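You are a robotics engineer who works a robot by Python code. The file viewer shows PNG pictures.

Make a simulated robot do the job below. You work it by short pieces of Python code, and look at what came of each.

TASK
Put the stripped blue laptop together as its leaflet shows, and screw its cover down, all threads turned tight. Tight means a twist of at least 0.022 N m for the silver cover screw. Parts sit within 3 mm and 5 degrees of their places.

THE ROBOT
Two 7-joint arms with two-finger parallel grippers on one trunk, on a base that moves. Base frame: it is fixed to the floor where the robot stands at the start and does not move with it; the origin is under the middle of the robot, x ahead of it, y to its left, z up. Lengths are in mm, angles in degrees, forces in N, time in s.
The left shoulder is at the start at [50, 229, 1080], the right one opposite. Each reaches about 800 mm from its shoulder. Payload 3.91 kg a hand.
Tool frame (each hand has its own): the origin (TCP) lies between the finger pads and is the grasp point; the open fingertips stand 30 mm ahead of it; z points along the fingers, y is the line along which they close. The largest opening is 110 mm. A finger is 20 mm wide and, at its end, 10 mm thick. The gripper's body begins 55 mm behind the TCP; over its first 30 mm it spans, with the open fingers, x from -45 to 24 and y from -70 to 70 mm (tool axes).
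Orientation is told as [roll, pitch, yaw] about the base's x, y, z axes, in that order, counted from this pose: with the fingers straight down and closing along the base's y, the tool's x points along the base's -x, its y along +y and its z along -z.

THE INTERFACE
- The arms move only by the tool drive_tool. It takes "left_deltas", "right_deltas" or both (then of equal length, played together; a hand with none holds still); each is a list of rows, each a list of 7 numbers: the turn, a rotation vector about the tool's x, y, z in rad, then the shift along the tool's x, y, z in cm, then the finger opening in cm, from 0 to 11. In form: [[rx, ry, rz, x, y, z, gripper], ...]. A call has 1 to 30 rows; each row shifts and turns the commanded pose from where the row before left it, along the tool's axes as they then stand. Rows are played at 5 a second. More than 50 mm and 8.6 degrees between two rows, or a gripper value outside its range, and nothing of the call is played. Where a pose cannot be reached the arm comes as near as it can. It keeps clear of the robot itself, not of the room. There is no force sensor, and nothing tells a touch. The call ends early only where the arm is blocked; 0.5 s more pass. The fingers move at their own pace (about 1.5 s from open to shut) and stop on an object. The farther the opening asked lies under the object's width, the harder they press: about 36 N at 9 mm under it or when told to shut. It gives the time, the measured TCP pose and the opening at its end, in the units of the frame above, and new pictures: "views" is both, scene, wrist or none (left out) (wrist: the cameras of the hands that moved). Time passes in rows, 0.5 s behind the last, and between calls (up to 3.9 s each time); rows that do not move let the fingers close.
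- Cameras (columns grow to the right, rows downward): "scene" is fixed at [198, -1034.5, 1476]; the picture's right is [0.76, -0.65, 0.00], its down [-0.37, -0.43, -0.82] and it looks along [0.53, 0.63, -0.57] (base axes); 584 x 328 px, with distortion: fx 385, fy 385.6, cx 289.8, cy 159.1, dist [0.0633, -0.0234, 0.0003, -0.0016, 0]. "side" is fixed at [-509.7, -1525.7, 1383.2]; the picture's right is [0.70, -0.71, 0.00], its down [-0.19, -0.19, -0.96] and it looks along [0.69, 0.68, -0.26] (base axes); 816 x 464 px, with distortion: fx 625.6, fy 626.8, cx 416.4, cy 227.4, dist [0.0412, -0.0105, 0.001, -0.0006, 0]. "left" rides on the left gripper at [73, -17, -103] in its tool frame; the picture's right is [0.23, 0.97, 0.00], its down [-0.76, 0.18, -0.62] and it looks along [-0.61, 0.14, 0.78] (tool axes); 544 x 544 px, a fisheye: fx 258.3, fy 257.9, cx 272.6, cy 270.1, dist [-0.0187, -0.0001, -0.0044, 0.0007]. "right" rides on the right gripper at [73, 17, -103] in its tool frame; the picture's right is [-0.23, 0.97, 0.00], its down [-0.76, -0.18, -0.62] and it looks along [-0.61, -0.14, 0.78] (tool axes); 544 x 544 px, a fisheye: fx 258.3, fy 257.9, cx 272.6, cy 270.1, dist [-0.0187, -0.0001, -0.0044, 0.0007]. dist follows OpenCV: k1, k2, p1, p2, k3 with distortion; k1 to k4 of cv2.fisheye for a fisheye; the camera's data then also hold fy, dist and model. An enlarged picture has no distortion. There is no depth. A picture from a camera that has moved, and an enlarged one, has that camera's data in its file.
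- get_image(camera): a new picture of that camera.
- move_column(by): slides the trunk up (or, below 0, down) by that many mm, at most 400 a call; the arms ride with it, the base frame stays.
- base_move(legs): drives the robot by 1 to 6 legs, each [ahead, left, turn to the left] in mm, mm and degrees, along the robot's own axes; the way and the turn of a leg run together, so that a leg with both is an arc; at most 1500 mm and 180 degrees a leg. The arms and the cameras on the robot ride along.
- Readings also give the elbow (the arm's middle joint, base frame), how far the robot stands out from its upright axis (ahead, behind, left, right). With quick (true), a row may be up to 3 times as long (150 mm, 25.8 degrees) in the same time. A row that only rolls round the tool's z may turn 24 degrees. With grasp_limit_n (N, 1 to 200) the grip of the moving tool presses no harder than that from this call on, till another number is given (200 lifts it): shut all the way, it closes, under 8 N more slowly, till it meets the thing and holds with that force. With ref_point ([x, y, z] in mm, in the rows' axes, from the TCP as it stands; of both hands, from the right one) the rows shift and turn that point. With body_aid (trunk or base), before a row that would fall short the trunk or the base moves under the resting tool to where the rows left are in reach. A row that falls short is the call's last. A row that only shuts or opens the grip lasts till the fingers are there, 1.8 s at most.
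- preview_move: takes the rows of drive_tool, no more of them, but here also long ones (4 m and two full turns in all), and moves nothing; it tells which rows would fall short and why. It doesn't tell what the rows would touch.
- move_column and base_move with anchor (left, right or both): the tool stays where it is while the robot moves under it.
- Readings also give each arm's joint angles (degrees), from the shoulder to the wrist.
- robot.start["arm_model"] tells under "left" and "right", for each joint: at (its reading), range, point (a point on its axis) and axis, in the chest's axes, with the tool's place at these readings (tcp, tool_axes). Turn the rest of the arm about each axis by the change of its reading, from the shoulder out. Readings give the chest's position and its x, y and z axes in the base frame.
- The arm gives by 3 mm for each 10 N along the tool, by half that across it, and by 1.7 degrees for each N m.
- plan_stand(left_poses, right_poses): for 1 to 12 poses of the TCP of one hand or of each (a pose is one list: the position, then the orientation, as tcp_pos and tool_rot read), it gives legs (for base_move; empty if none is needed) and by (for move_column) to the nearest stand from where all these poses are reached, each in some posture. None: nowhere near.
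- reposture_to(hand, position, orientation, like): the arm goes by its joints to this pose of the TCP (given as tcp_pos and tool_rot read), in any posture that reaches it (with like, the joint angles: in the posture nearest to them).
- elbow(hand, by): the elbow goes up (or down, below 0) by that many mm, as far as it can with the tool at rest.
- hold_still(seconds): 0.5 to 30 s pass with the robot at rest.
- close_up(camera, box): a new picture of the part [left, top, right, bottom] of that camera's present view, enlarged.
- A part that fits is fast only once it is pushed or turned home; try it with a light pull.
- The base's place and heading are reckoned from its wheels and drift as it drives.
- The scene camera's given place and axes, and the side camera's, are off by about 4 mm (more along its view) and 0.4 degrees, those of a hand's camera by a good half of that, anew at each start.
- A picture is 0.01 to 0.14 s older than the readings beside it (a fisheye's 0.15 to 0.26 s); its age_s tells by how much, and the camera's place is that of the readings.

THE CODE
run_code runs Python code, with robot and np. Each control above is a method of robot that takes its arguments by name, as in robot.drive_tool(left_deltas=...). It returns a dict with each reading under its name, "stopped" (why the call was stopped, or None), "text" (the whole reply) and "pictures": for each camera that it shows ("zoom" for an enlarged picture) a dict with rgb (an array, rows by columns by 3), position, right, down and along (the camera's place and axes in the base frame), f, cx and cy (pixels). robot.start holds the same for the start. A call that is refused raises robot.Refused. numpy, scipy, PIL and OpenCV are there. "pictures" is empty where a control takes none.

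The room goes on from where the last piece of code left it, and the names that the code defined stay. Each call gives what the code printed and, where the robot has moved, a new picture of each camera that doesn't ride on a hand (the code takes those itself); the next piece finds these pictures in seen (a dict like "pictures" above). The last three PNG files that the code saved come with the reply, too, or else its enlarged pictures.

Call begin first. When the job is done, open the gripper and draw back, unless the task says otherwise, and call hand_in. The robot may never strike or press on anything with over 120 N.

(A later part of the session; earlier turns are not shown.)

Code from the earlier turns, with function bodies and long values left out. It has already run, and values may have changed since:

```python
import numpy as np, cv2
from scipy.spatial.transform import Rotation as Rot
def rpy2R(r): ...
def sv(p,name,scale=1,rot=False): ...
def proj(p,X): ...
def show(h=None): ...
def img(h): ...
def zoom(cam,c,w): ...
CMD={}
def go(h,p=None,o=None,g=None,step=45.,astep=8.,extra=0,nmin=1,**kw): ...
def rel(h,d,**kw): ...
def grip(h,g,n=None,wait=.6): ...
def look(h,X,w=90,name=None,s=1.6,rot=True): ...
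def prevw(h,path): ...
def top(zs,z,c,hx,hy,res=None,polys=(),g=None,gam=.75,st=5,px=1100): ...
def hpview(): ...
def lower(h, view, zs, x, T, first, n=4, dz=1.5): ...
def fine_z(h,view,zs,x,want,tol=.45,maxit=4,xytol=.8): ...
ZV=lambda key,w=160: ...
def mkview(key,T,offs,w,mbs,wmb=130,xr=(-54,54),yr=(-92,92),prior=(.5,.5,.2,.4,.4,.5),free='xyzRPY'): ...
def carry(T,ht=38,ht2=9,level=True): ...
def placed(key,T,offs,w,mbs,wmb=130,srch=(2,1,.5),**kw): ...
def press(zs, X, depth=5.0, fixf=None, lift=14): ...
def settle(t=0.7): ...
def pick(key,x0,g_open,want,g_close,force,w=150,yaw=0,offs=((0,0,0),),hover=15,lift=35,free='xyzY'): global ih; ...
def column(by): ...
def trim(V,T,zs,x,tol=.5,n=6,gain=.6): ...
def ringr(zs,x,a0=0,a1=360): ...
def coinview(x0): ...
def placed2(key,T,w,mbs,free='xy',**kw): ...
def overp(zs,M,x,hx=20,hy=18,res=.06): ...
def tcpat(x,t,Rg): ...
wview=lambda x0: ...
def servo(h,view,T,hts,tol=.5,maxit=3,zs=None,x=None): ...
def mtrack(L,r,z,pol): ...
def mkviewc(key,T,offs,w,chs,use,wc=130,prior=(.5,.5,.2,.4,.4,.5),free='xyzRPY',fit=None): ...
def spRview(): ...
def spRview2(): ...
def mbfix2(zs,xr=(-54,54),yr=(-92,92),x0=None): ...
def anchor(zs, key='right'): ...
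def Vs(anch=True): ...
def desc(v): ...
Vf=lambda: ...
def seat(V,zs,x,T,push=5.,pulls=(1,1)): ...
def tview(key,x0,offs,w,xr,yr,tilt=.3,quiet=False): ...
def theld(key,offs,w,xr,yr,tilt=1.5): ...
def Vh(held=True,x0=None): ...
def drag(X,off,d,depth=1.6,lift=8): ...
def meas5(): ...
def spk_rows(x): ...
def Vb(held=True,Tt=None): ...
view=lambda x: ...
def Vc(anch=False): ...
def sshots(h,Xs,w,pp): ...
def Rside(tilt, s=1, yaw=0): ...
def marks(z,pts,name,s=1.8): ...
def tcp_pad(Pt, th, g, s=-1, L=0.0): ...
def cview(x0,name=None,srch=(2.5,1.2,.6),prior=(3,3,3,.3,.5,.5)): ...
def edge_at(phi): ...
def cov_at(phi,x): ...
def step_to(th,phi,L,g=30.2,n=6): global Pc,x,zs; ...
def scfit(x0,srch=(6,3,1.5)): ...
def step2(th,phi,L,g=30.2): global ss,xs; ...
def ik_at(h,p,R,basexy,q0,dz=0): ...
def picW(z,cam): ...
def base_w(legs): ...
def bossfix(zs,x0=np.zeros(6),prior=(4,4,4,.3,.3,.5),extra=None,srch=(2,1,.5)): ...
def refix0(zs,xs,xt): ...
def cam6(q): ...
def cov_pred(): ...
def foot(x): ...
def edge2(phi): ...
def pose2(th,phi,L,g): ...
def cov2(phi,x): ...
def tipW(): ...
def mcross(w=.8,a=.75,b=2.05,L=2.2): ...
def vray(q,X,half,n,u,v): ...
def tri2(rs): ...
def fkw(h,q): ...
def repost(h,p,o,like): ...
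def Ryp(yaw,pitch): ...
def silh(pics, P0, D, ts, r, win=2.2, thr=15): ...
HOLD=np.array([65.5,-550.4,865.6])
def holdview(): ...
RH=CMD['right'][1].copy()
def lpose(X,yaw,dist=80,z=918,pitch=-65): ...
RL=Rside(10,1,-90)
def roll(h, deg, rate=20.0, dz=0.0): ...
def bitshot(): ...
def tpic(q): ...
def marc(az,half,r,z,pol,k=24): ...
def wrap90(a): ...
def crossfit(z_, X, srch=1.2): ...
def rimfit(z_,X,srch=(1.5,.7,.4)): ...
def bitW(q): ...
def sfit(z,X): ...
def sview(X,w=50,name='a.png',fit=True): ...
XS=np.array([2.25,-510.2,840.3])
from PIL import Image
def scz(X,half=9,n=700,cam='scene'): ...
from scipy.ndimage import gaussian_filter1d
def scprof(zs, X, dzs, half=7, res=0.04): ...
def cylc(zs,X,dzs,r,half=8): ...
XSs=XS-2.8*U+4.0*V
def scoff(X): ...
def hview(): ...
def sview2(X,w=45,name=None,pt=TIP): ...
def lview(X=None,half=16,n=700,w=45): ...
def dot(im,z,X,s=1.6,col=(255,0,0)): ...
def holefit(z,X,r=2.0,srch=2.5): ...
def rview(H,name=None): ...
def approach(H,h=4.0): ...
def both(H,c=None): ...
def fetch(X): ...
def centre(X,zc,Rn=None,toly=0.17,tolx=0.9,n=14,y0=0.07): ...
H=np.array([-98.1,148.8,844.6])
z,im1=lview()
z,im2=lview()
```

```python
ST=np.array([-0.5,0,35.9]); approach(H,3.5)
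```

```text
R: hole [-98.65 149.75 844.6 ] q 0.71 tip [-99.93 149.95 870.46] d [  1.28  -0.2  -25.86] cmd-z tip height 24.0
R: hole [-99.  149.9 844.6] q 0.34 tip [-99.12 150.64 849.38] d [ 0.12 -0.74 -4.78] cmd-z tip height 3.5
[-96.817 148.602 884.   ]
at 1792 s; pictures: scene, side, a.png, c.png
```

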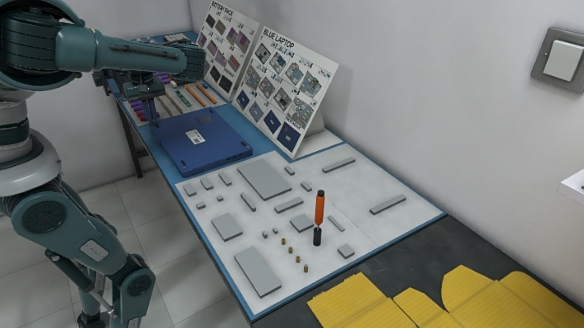

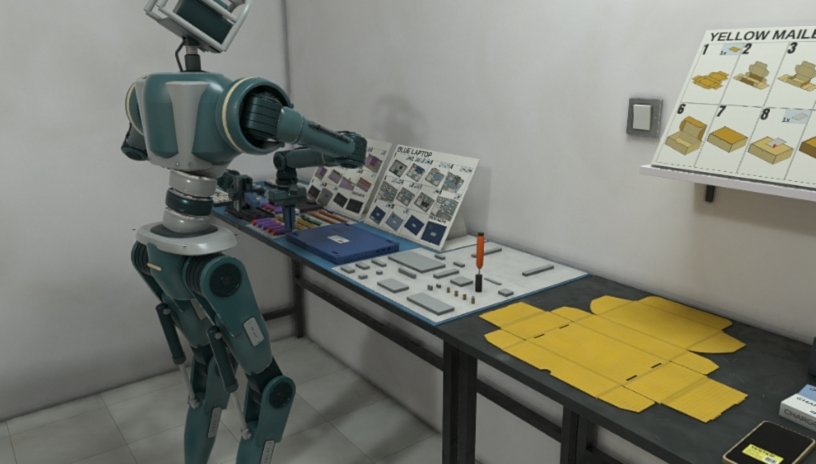

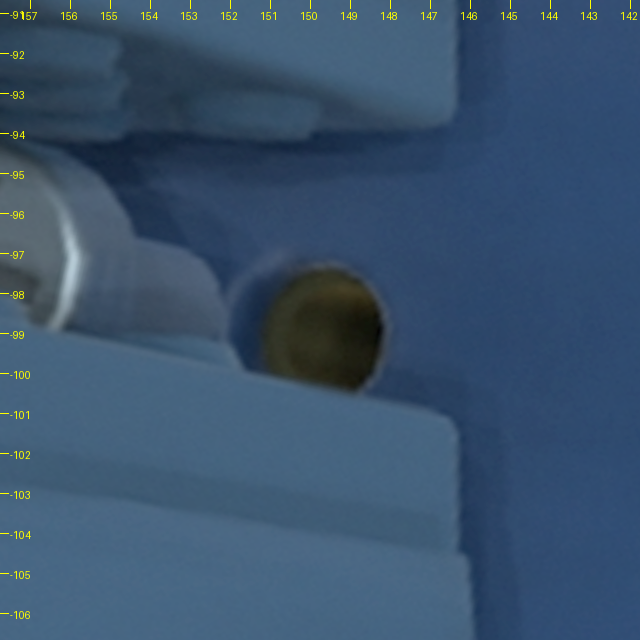

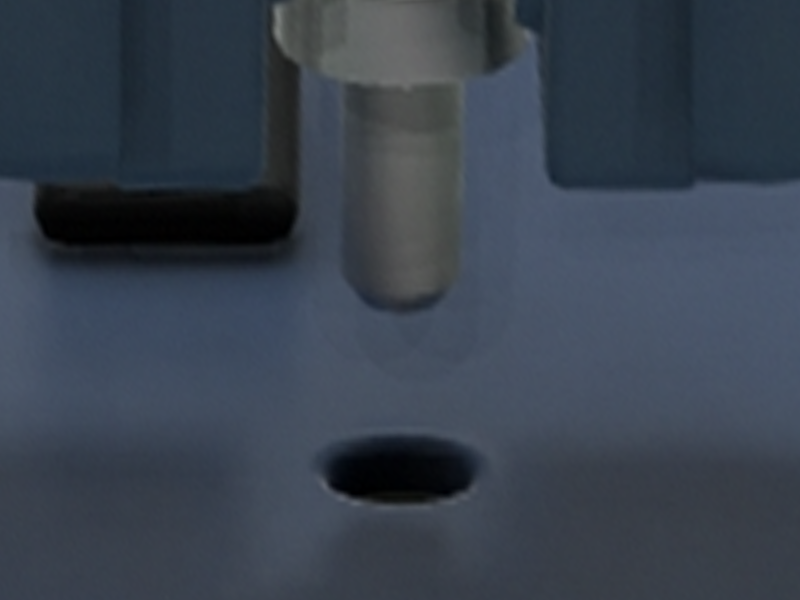

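```python
rel('right',(0,-0.45,-4.4),step=1.5); settle(0.8); both(H,H+[-0.9,1.2,0])
```

```text
R: hole [-100.65  150.95  844.6 ] q 0.16 tip [-99.11 149.97 844.29] d [-1.54  0.98  0.31] cmd-z tip height -0.9
[-96.817 148.152 879.6  ]
at 1793 s; pictures: scene, side, a.png, c.png
```

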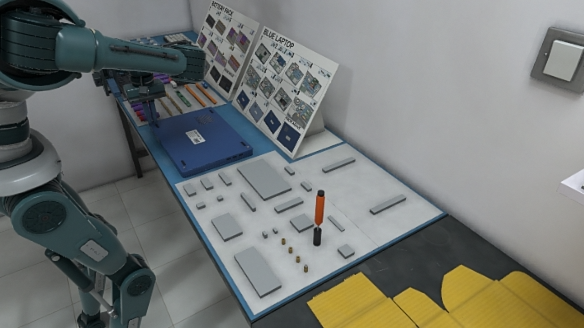

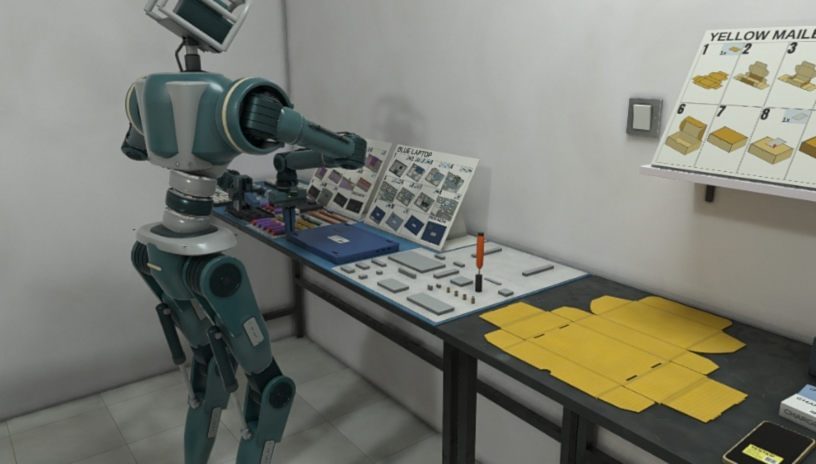

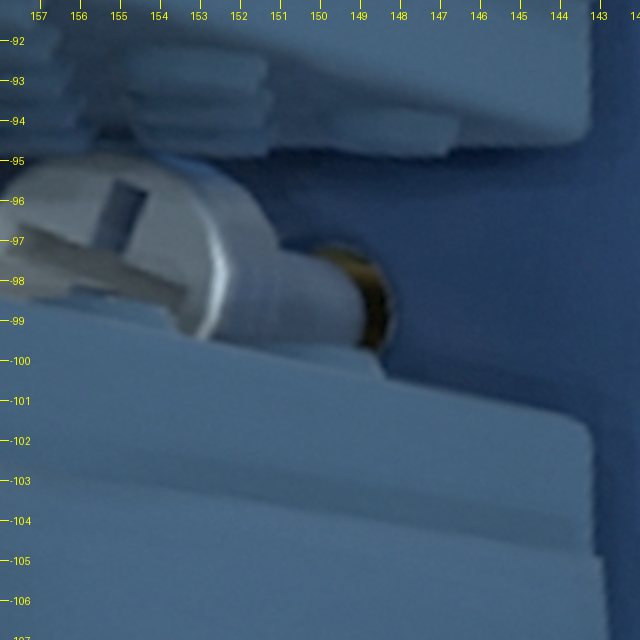

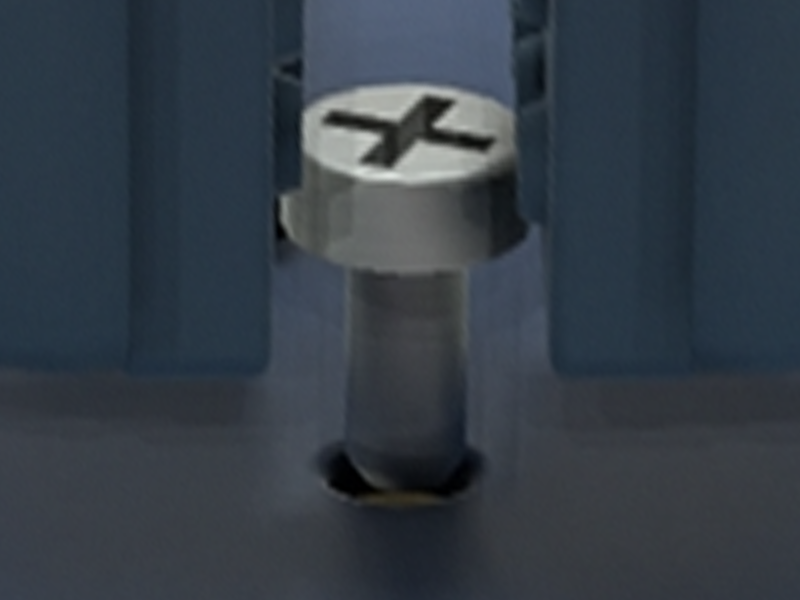

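```python
rel('right',(0.1,0.1,-3.3),step=0.5); settle(0.7); zl,im1=lview(H+[0,0,2],half=10,n=700); Image.fromarray(im1).save('c.png'); show('right')
```

```text
right [-100.2  148.8  876.8] [-0.2  0.1 90.2] open 5.4 J [  69    4 -100   91   68  -80   14] elb z 1130 t 1795.4
at 1795 s; pictures: scene, side, c.png
```

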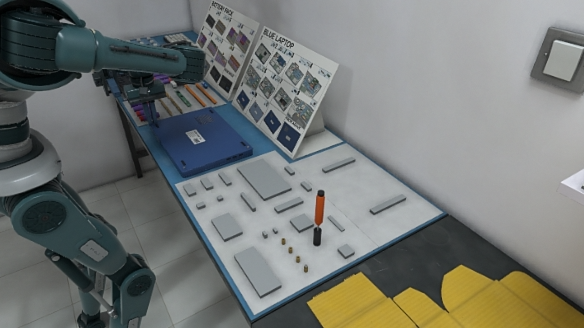

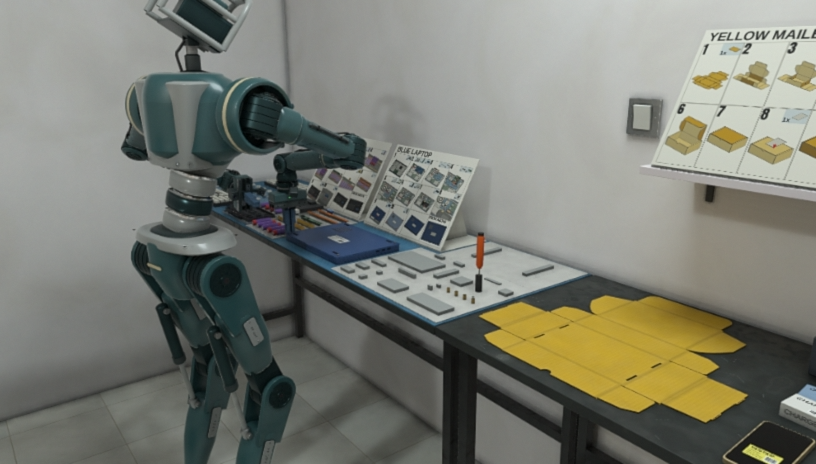

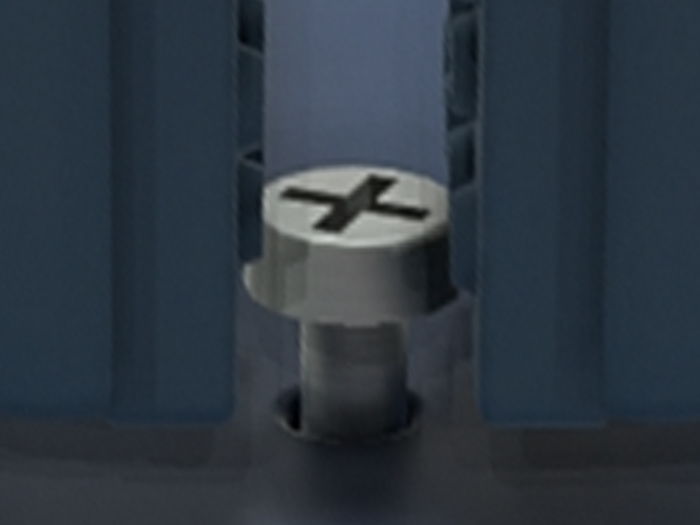

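```python
grip('right',11,wait=0.9); rel('right',(0,0,4),step=1.5); settle(0.7)
zl,im2=lview(H+[0,0,2],half=10,n=700); Image.fromarray(im2).save('b.png'); print(CMD['right'][0])
rel('right',(0,0,12),step=4); go('right',(H[0],H[1],975),g=14,step=25)
R4=rpy2R([0,0,35])
go('right',(-20,-147,985),R4,step=30); go('right',(-20,-350,1000),R4,step=30); go('right',(0.8,-601.7,1010),R4,step=30)
def fetch(X,Rn):
    go('right',(X[0],X[1],925),step=20); go('right',(X[0],X[1],890),step=8); settle(0.7); show('right')
    z,c,b,d=sview2(X,60); X=c[:3].copy()
    rel('right',(d[0],d[1],868.2-CMD['right'][0][2]),step=4); settle(0.8)
    z,ok=centre(X,868.2,Rn,n=14); sv(z['rgb'],'a.png'); print(ok,CMD['right'][0])
    look('scene',np.array([35,-570,920.]),150,'c',2)
    return ok
ok=fetch(np.array([1.0,-601.2,842.4]),R4)
```

```text
[-96.717 148.252 880.3  ]
right [   0.7 -600.1  887.2] [ 0.2 -0.1 35.4] open 14.2 J [ 61  90 -97  64 108 -58 -54] elb z 1233 t 1814.9
cross [   2.08 -601.16  842.4 ] ang 0.4 tip [   2.18 -600.47  859.61] d [ -0.11  -0.69 -17.21] d(cmd z) [ 0.34 -0.5 ] dz 0.99
   tool off [ 0.52 -0.24] z 866.5
   tool off [ 0.5 -0.2] z 866.6
   tool off [ 0.52 -0.24] z 866.5
   tool off [ 0.48 -0.23] z 866.5
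   tool off [-0.65  0.13] z 867.3
True [   0.811 -602.659  867.924]
at 1822 s; pictures: scene, side, b.png, a.png, c.png
```

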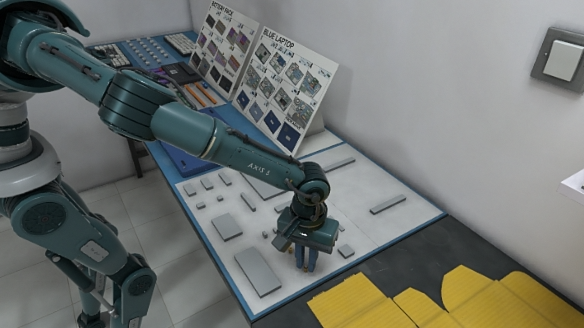

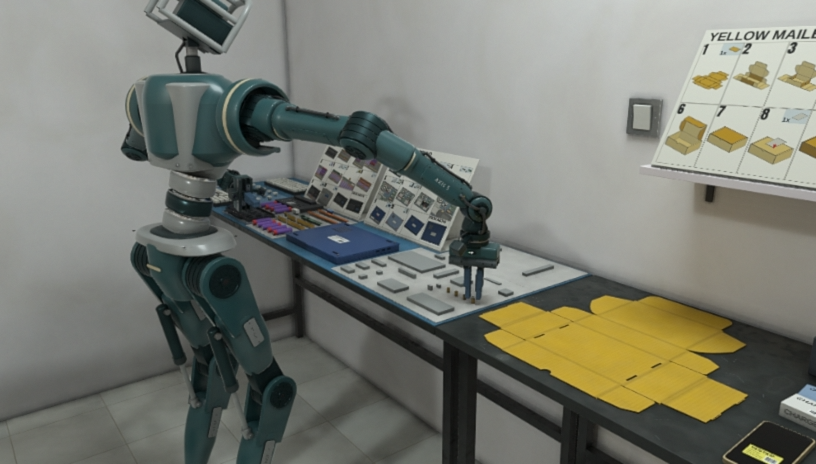

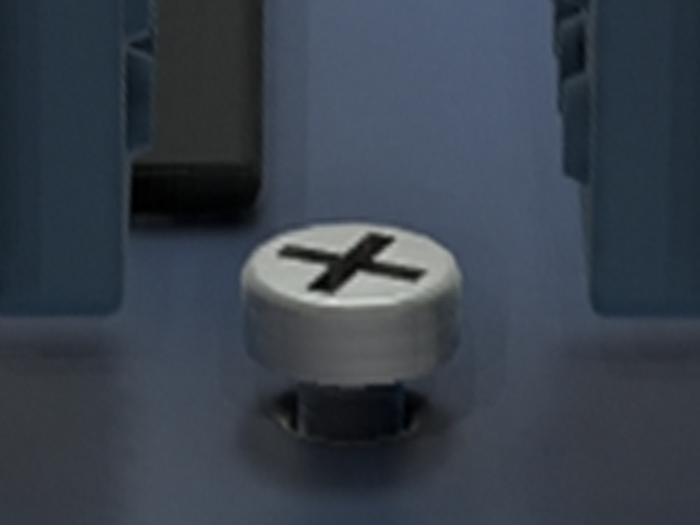

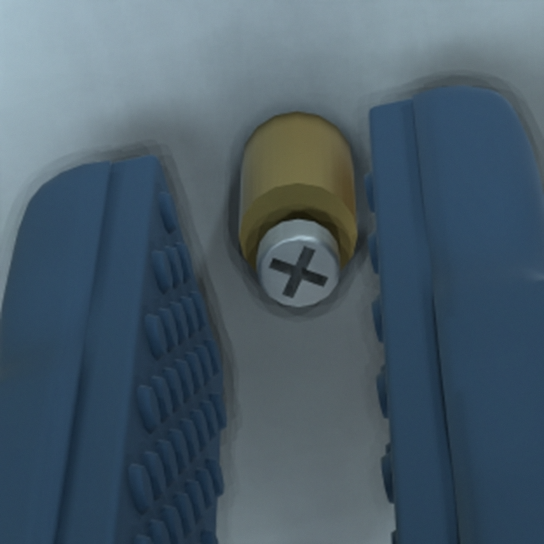

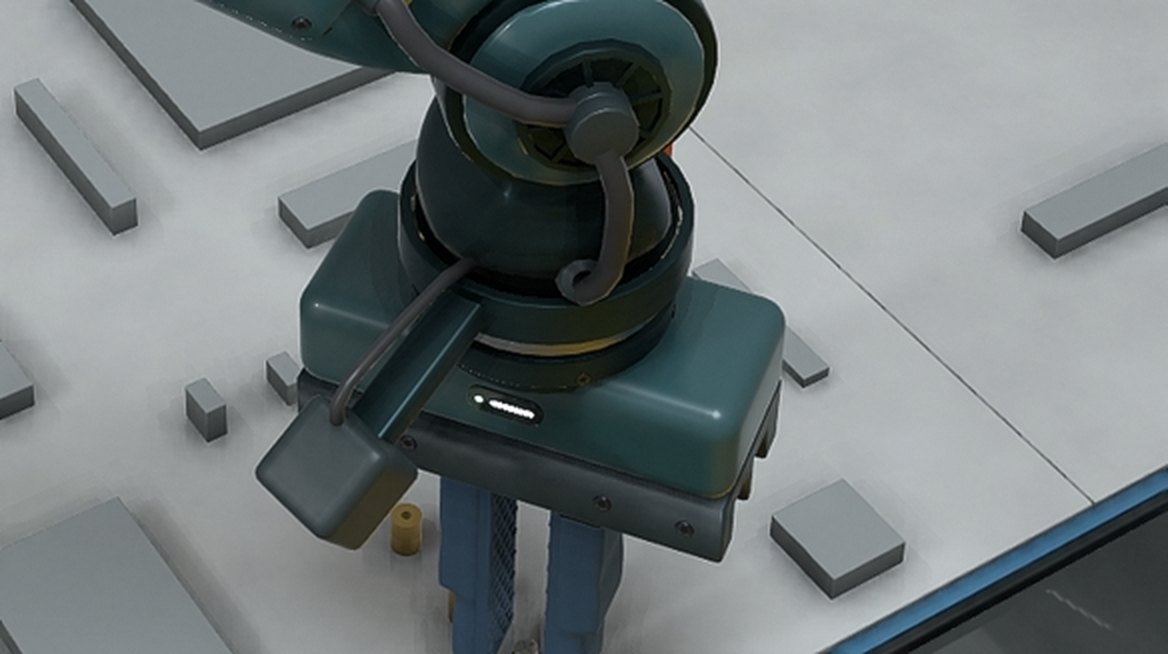

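```python
grip('right',9,25,wait=0.5); grip('right',0,25,wait=1.0); show('right')
rel('right',(0,0,8),step=1.5); rel('right',(0,0,22),step=5); settle(0.8)
q=img('right'); p,R=q['tcp']; z=zoom('right',proj(q,p+R@[0,0,30]),45); sv(z['rgb'],'a.png')
go('right',(1,-602,1010),step=15)
H=np.array([97.9,148.8,844.6])
go('left',(-171,254,985),RL,step=20); go('left',(H[0]-73,H[1]+105,985),RL,step=20); go('left',(H[0]-73,H[1]+105,942),RL,step=15); settle(0.5); show()
look('side',np.array([0,330,860.]),260,'b',1.6)
prevw('right',[((0,-350,1000),rpy2R([0,0,0])),((40,-147,985),rpy2R([0,0,0])),((H[0],H[1],978),rpy2R([0,0,0])),((H[0],H[1],978),rpy2R([0,0,90])),((H[0],H[1],875),rpy2R([0,0,90]))])
```

```text
right [   1.9 -601.5  866.7] [ 0.2 -0.1 35.4] open 5.1 J [ 58  88 -98  61 111 -55 -55] elb z 1224 t 1824.7
left [ 26.1 254.8 940.4] [  80.1    0.  -180. ] open 0.1 J [ 49  31 -59  51 -40  86 -16] elb z 1070 t 1837.8
right [   0.2 -601.5 1007.5] [ 0.2 -0.1 35.4] open 5.1 J [ 66 100 -81  73  98 -78 -49] elb z 1257 t 1837.8
every row is in reach
at 1838 s; pictures: scene, side, a.png, b.png
```

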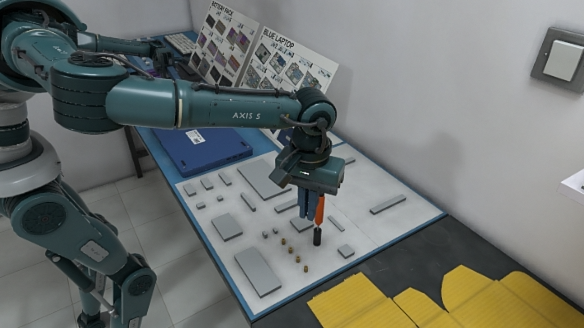

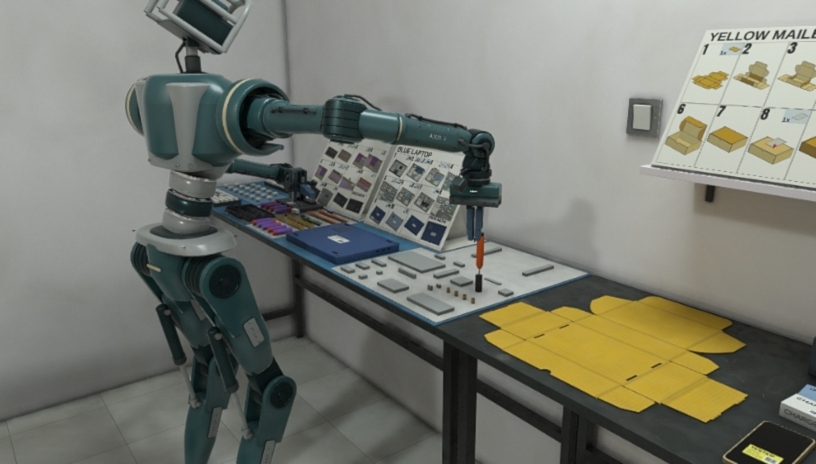

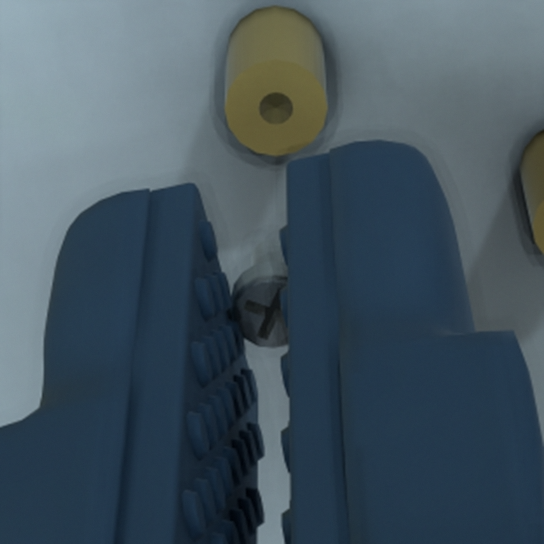

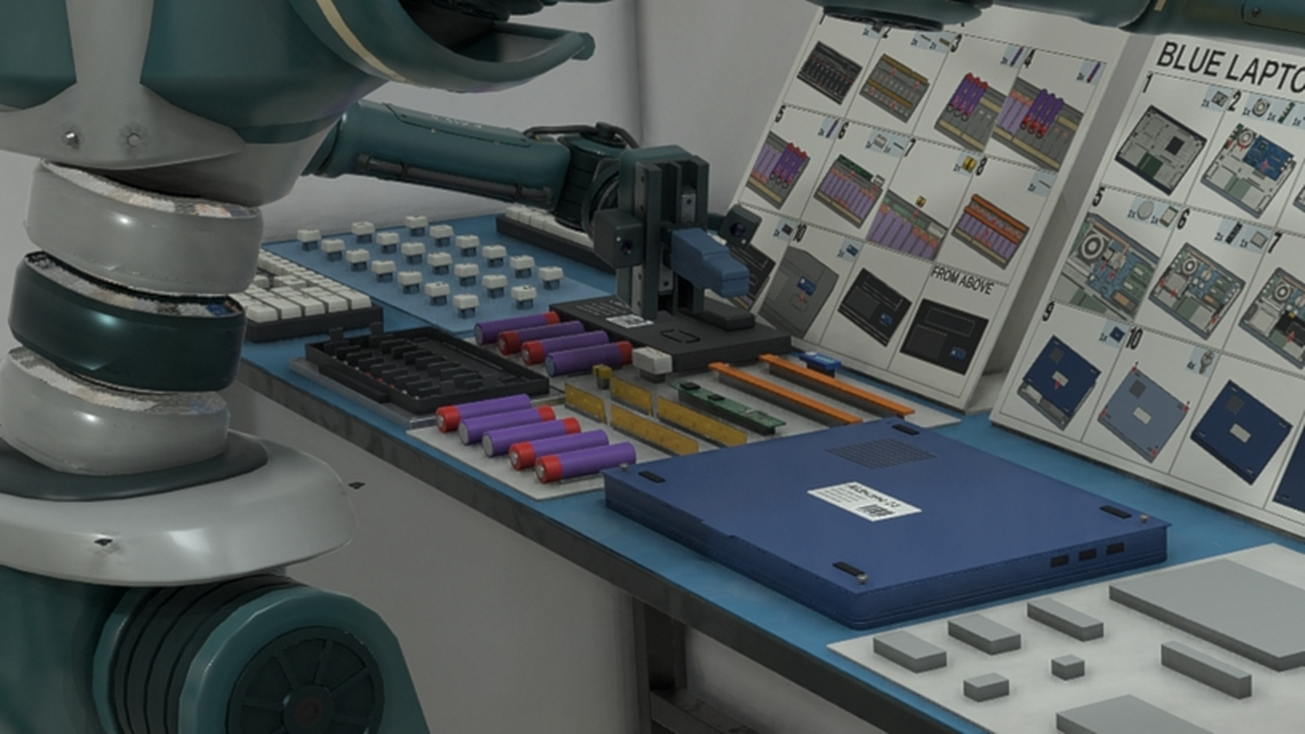

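```python
go('right',(0,-350,1000),rpy2R([0,0,0]),step=25); go('right',(40,-147,985),step=25); go('right',(H[0],H[1],978),step=25); settle(0.8); show()
z,im1=lview()
roll('right',90,rate=15); settle(0.8)
z,im2=lview(); Image.fromarray(np.hstack([im1,im2])).save('a.png')
```

```text
left [ 26.1 254.8 940.4] [  80.1    0.  -180. ] open 0.1 J [ 49  31 -60  51 -40  86 -17] elb z 1071 t 1848.0
right [ 96.  151.2 977.6] [0.  0.  0.5] open 5.1 J [ 76   1 -80  56  73 -90  67] elb z 1174 t 1848.0
at 1850 s; pictures: scene, side, a.png
```

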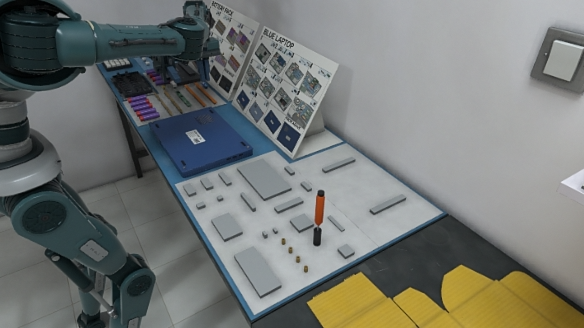

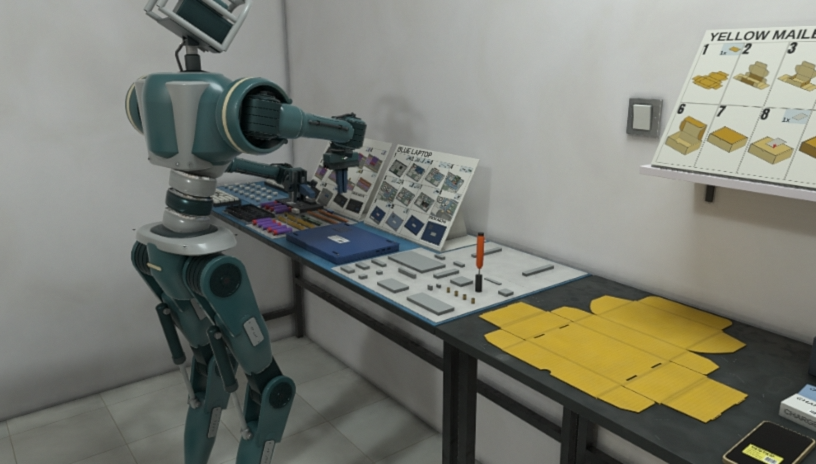

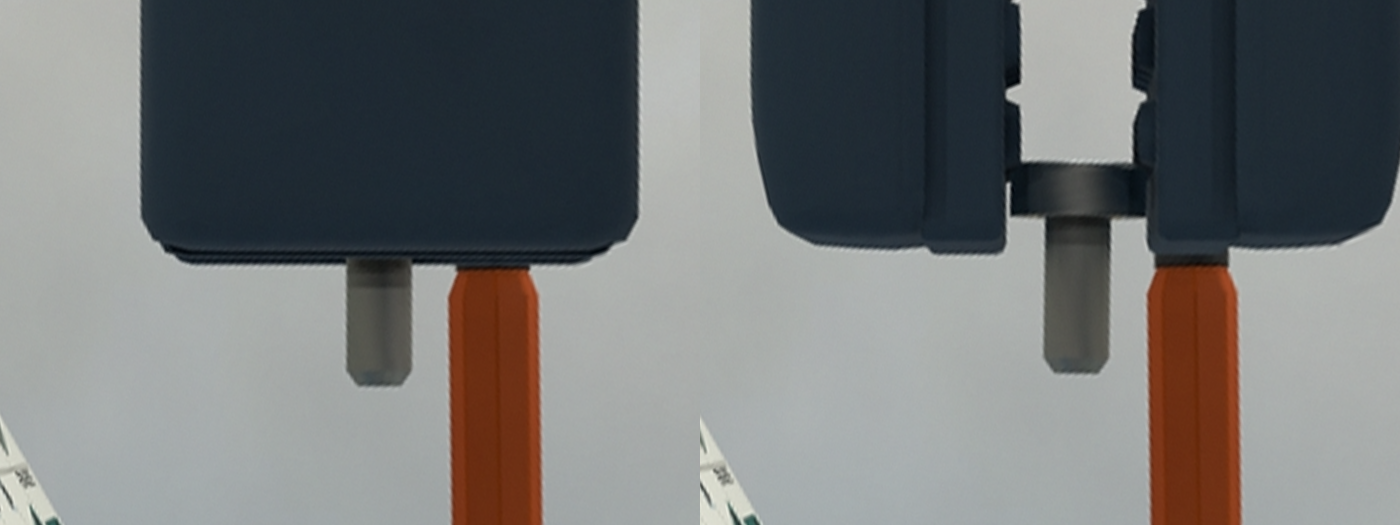

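```python
ST=np.array([-0.48,0,35.0]); approach(H,3.5)
```

```text
R: hole [ 98.35 150.55 844.6 ] q 0.67 tip [ 97.41 152.37 869.59] d [  0.94  -1.82 -24.99] cmd-z tip height 24.0
R: hole [ 97.1  151.05 844.6 ] q 0.29 tip [ 97.04 151.02 848.43] d [ 0.06  0.03 -3.83] cmd-z tip height 3.5
[ 98.84  146.976 883.1  ]
at 1856 s; pictures: scene, side, a.png, c.png
```

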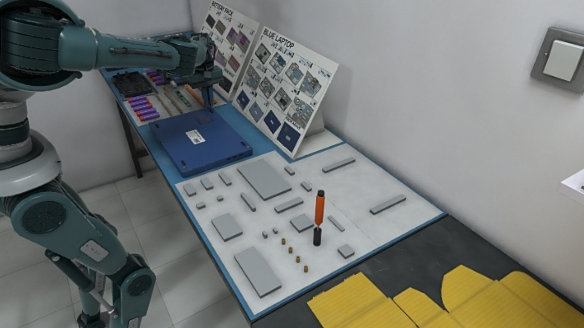

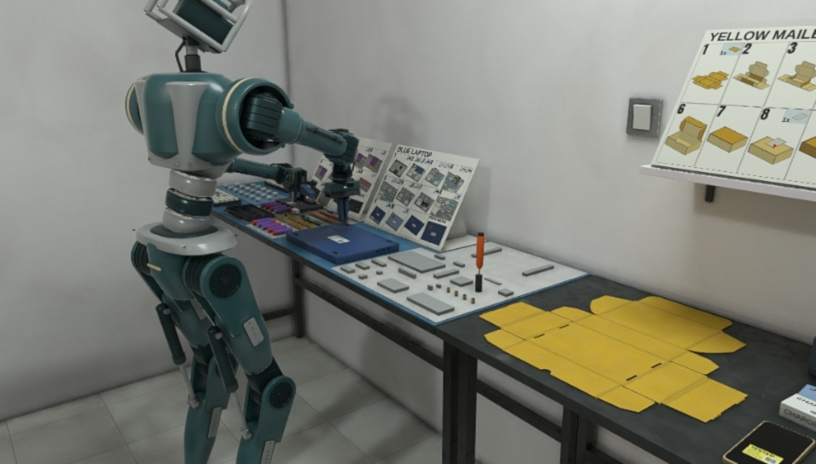

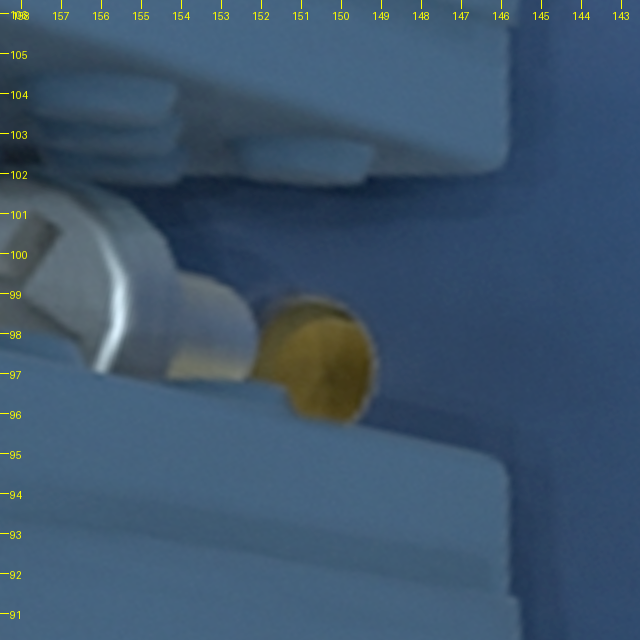

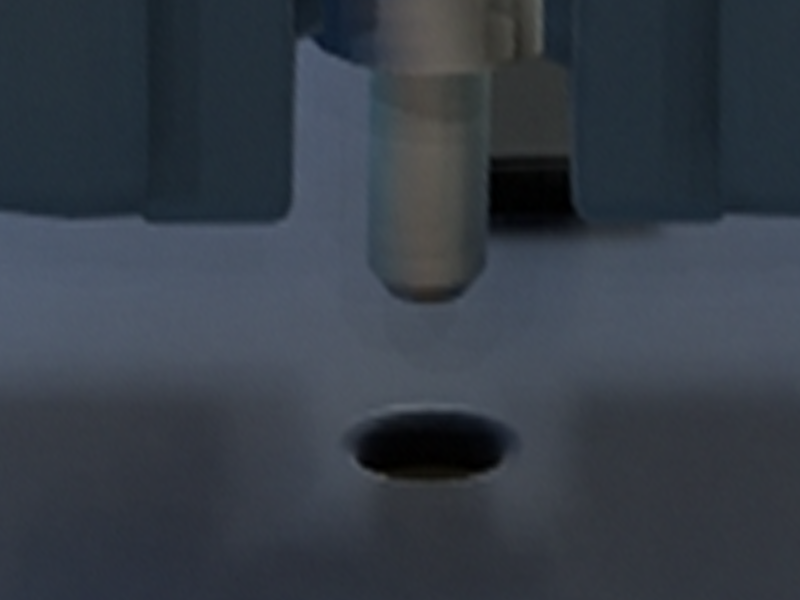

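```python
rel('right',(-0.1,0.3,-3.9),step=1.5); settle(0.8); both(H,H+[-0.7,2,0])
```

```text
R: hole [ 96.3 151.1 844.6] q 0.13 tip [ 97.64 149.82 844.12] d [-1.34  1.28  0.48] cmd-z tip height -0.4
[ 98.74  147.276 879.2  ]
at 1858 s; pictures: scene, side, a.png, c.png
```

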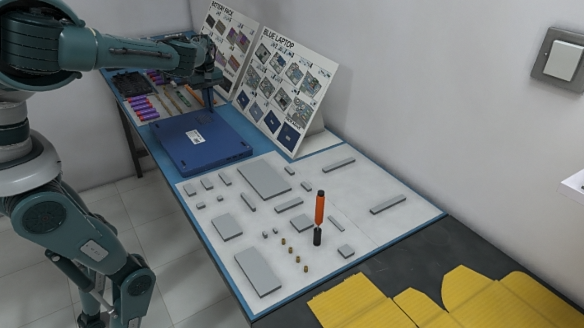

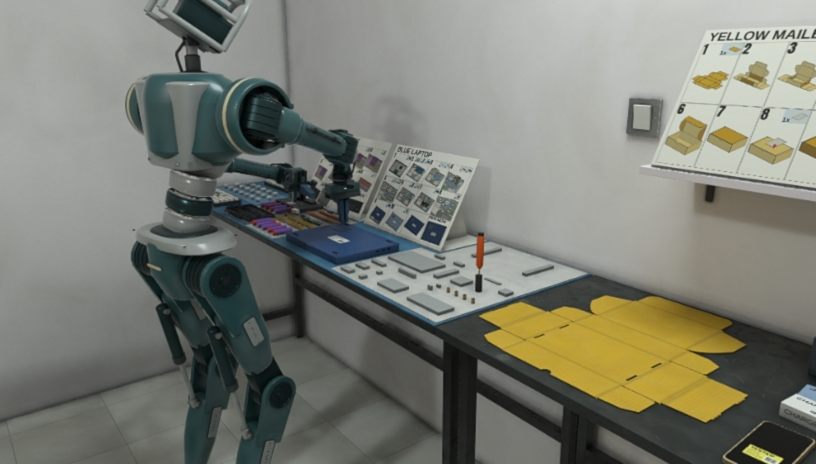

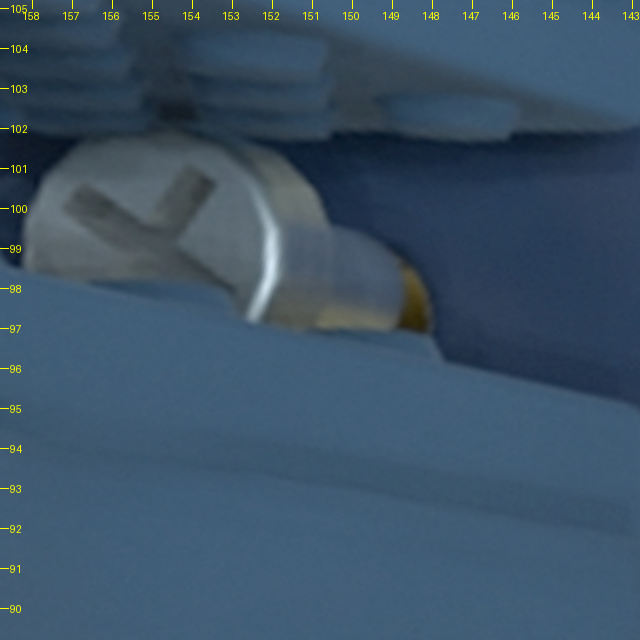

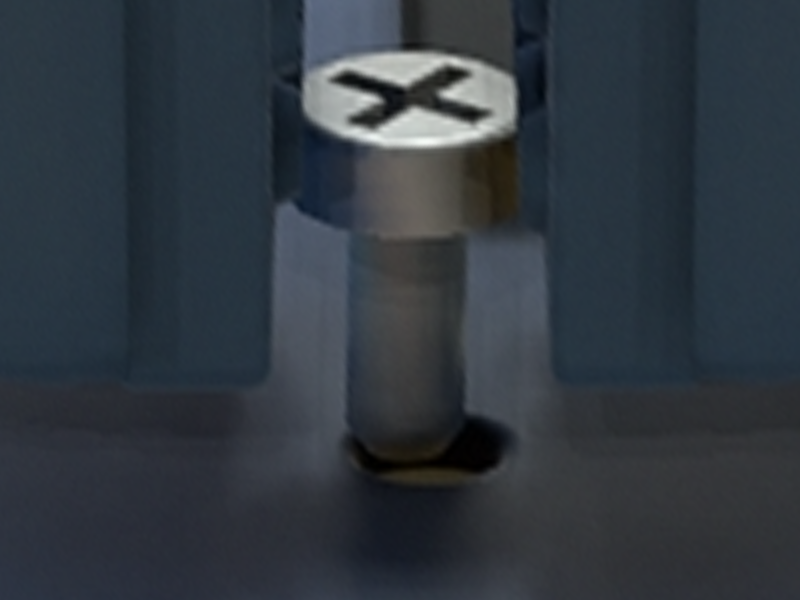

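```python
rel('right',(-0.4,0.15,0)); rel('right',(0,0,-1.6),step=0.5); settle(0.7); zl,im1=lview(H+[0,0,2],half=10,n=700)
rel('right',(0,0,-1.6),step=0.5); settle(0.7); zl,im2=lview(H+[0,0,2],half=10,n=700); show('right')
Image.fromarray(np.hstack([im1,im2])).save('c.png')
```

```text
right [ 96.6 149.2 876.3] [-0.  -0.1 90. ] open 5.1 J [ 69  -3 -87  45  72 -78 -27] elb z 1134 t 1861.9
at 1862 s; pictures: scene, side, c.png
```

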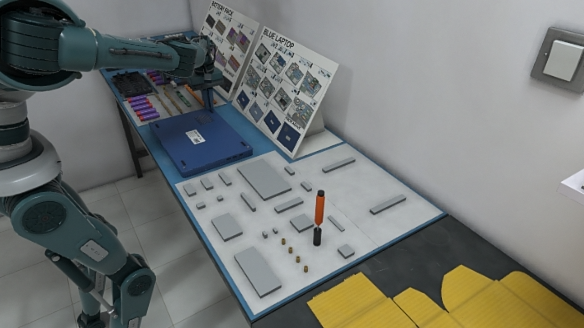

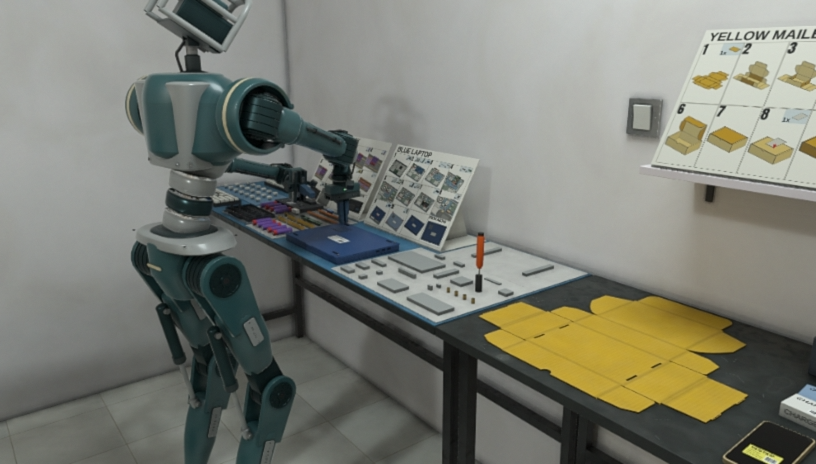

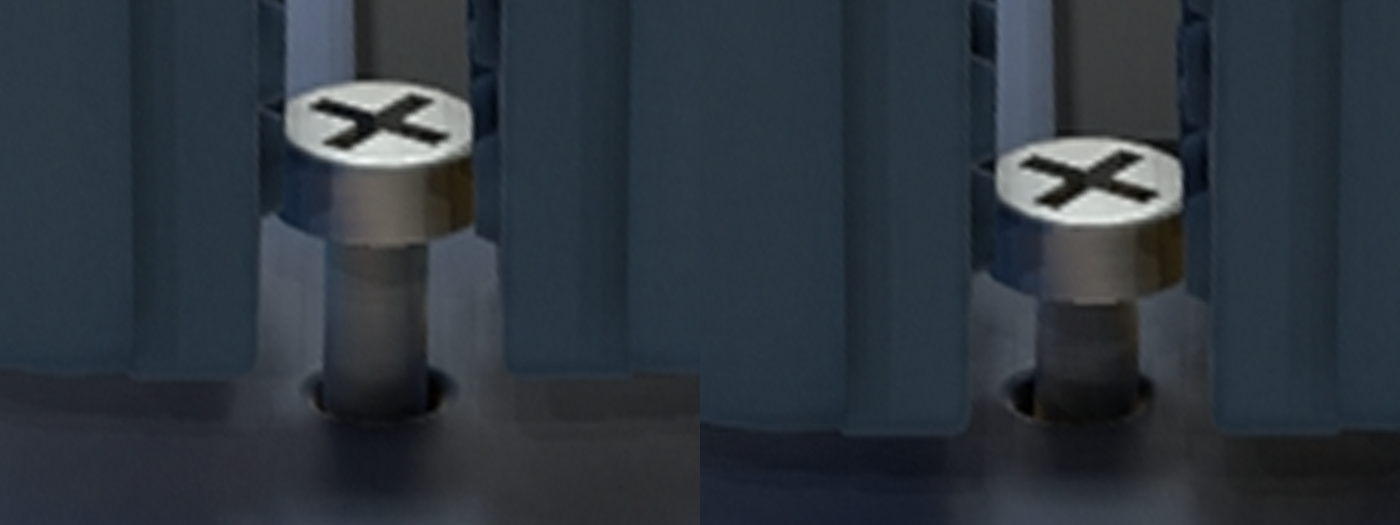

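```python
rel('right',(0,0,-0.4)); grip('right',11,wait=0.9); rel('right',(0,0,4),step=1.5); settle(0.7)
zl,im2=lview(H+[0,0,2],half=10,n=700); Image.fromarray(im2).save('b.png'); print(CMD['right'][0])
rel('right',(0,0,12),step=4); go('right',(H[0],H[1],985),g=40,step=25)
go('right',(40,-147,1000),rpy2R([0,0,20]),step=30); go('right',(50,-400,1025),RH,step=30); go('right',(66.5,-551.3,1025),RH,step=20); settle(0.8); show('right')
q=img('right'); z=zoom('right',proj(q,(67,-551,950)),110); sv(z['rgb'],'a.png')
zs,im=scz(HOLD+(XSs-XS)+[0,0,50],half=85,n=800); sv(im,'c.png')
```

```text
[ 98.34  147.426 879.6  ]
right [  65.8 -548.1 1025.2] [  0.2  -0.2 -66.3] open 40.0 J [ 63  89 -69  71  92 -84  61] elb z 1242 t 1878.4
at 1878 s; pictures: scene, side, b.png, a.png, c.png
```

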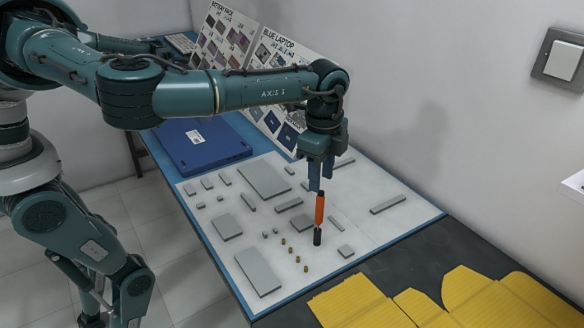

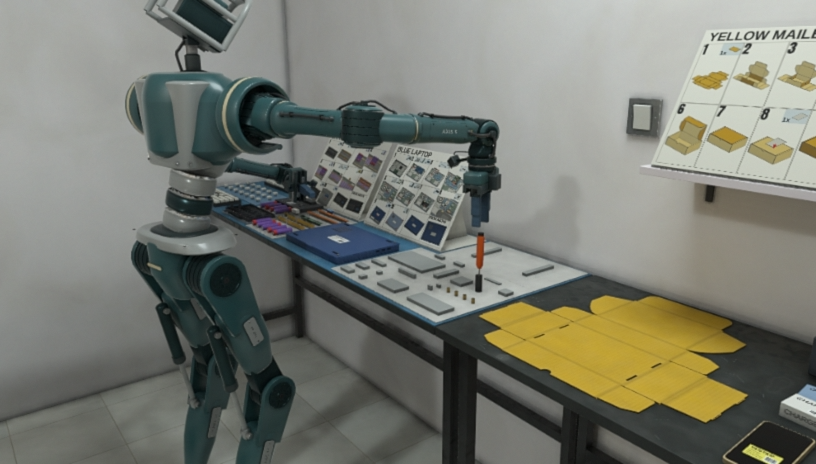

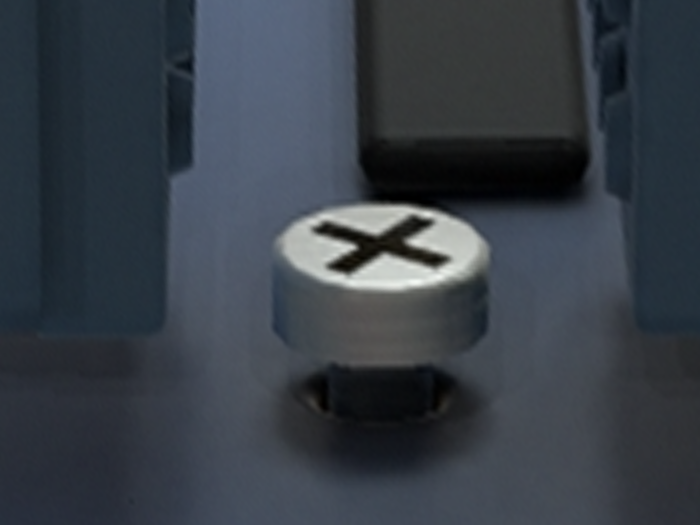

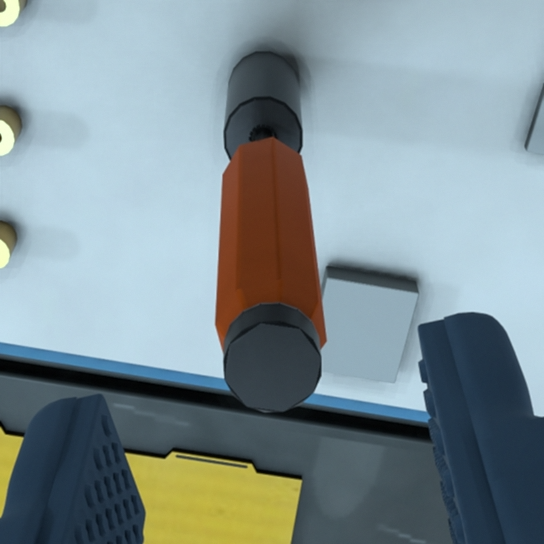

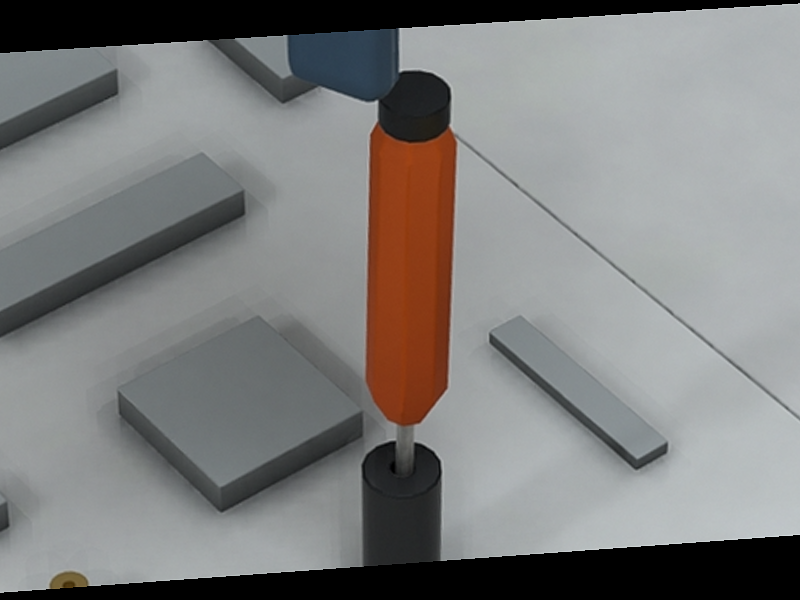

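```python
def cyl2(zs,X,dzs,r,tol=0.6):
    s,p,U=scprof(zs,X,dzs,r+5)
    g=np.linalg.norm(gaussian_filter1d(p,4,axis=0,order=1),axis=1); best=None
    for k in range(int(2*(r-tol)/0.04),int(2*(r+tol)/0.04)+1):
        v=np.sqrt(g[:-k]*g[k:]); i=np.argmax(v)
        if best is None or v[i]>best[0]: best=(v[i],(s[i]+s[i+k])/2,k*0.04)
    return best[1],best[2],U
Xh=HOLD.copy()
za=zoom('right',proj(q,(66,-551,860)),45); zb=zoom('right',proj(q,(66,-551,970)),60)
a1=cyl2(za,Xh,np.arange(-25,-10,1.),8.7); a2=cyl2(zb,Xh,np.arange(102,106,0.5),7.3,0.8)
print(a1,a2)
Xs_=HOLD+(XSs-XS)
zs1,_=scz(Xs_+[0,0,-10]); zs2,_=scz(Xs_+[0,0,80])
b1=cyl2(zs1,Xs_,np.arange(-25,-15,1.),8.7); b2=cyl2(zs2,Xs_,np.arange(60,80,1.),8.5,0.8); b3=cyl2(zs2,Xs_,np.arange(32,45,1.),8.5,0.8)
print(b1,b2,b3)
sv(top([zb],973,(67,-552),12,12,px=600,st=1),'a.png'); sv(top([za],865.6,(67,-552),12,12,px=600,st=1),'b.png')
```

```text
(np.float64(0.2999999999997023), 17.84, array([-0.985, -0.173,  0.   ])) (np.float64(-1.4400000000002322), 16.2, array([-0.985, -0.173,  0.   ]))
(np.float64(0.17999999999970484), 17.6, array([ 0.788, -0.616,  0.   ])) (np.float64(2.159999999999666), 17.8, array([ 0.788, -0.616,  0.   ])) (np.float64(1.5399999999996794), 17.76, array([ 0.788, -0.616,  0.   ]))
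at 1878 s; pictures: a.png, b.png
```

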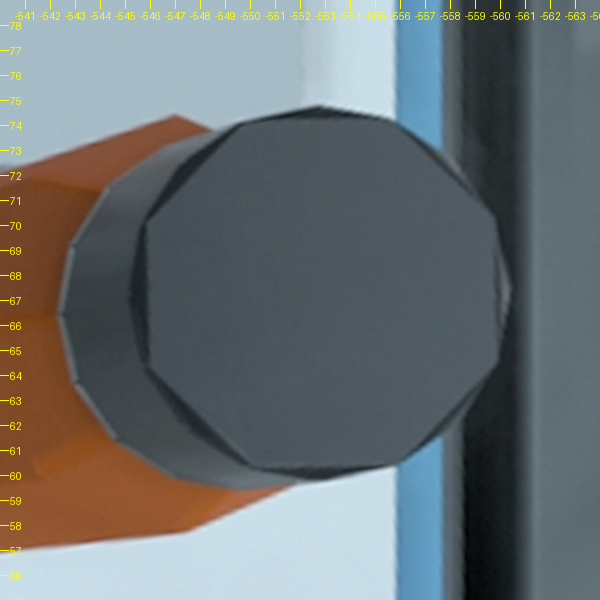

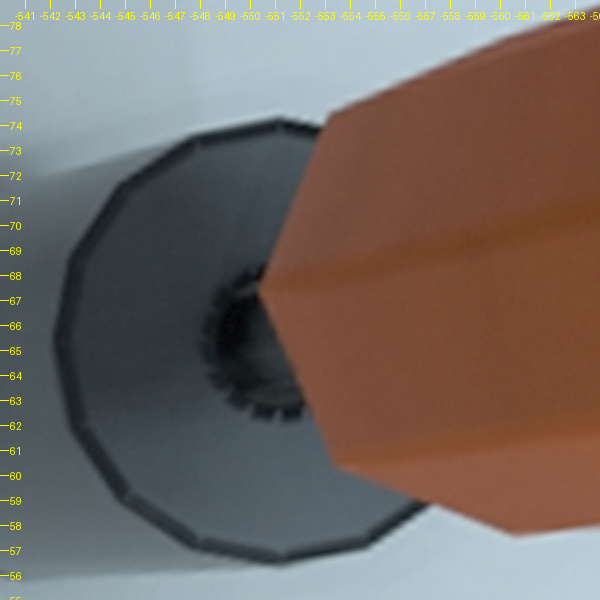

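```python
RG=Rot.from_rotvec(np.radians(1.1)*np.array([0.66,0.75,0])).as_matrix()@RH
PG=np.array([65.3+1.4,-551.0-1.23,930.])
ax=-RG[:,2]; print(ax)
go('right',PG+ax*95,RG); go('right',PG+ax*20,step=12); go('right',PG,step=5); settle(0.8); show('right')
zz,dd=holdview(); print(dd)
q=img('right'); p,R=q['tcp']; z=zoom('right',proj(q,p+R@[0,0,45]),110); sv(z['rgb'],'a.png')
```

```text
[ 0.014 -0.01   1.   ]
right [  67.2 -552.3  928.4] [ -0.5   0.8 -66.6] open 40.0 J [ 54  83 -74  63  96 -71  58] elb z 1220 t 1883.5
tip in tool [ -0.79  -1.57 101.63] tcp z 928.0 [ -0.63   0.77 -66.65]
[-1.127 -1.35   0.007]
at 1884 s; pictures: scene, side, a.png
```

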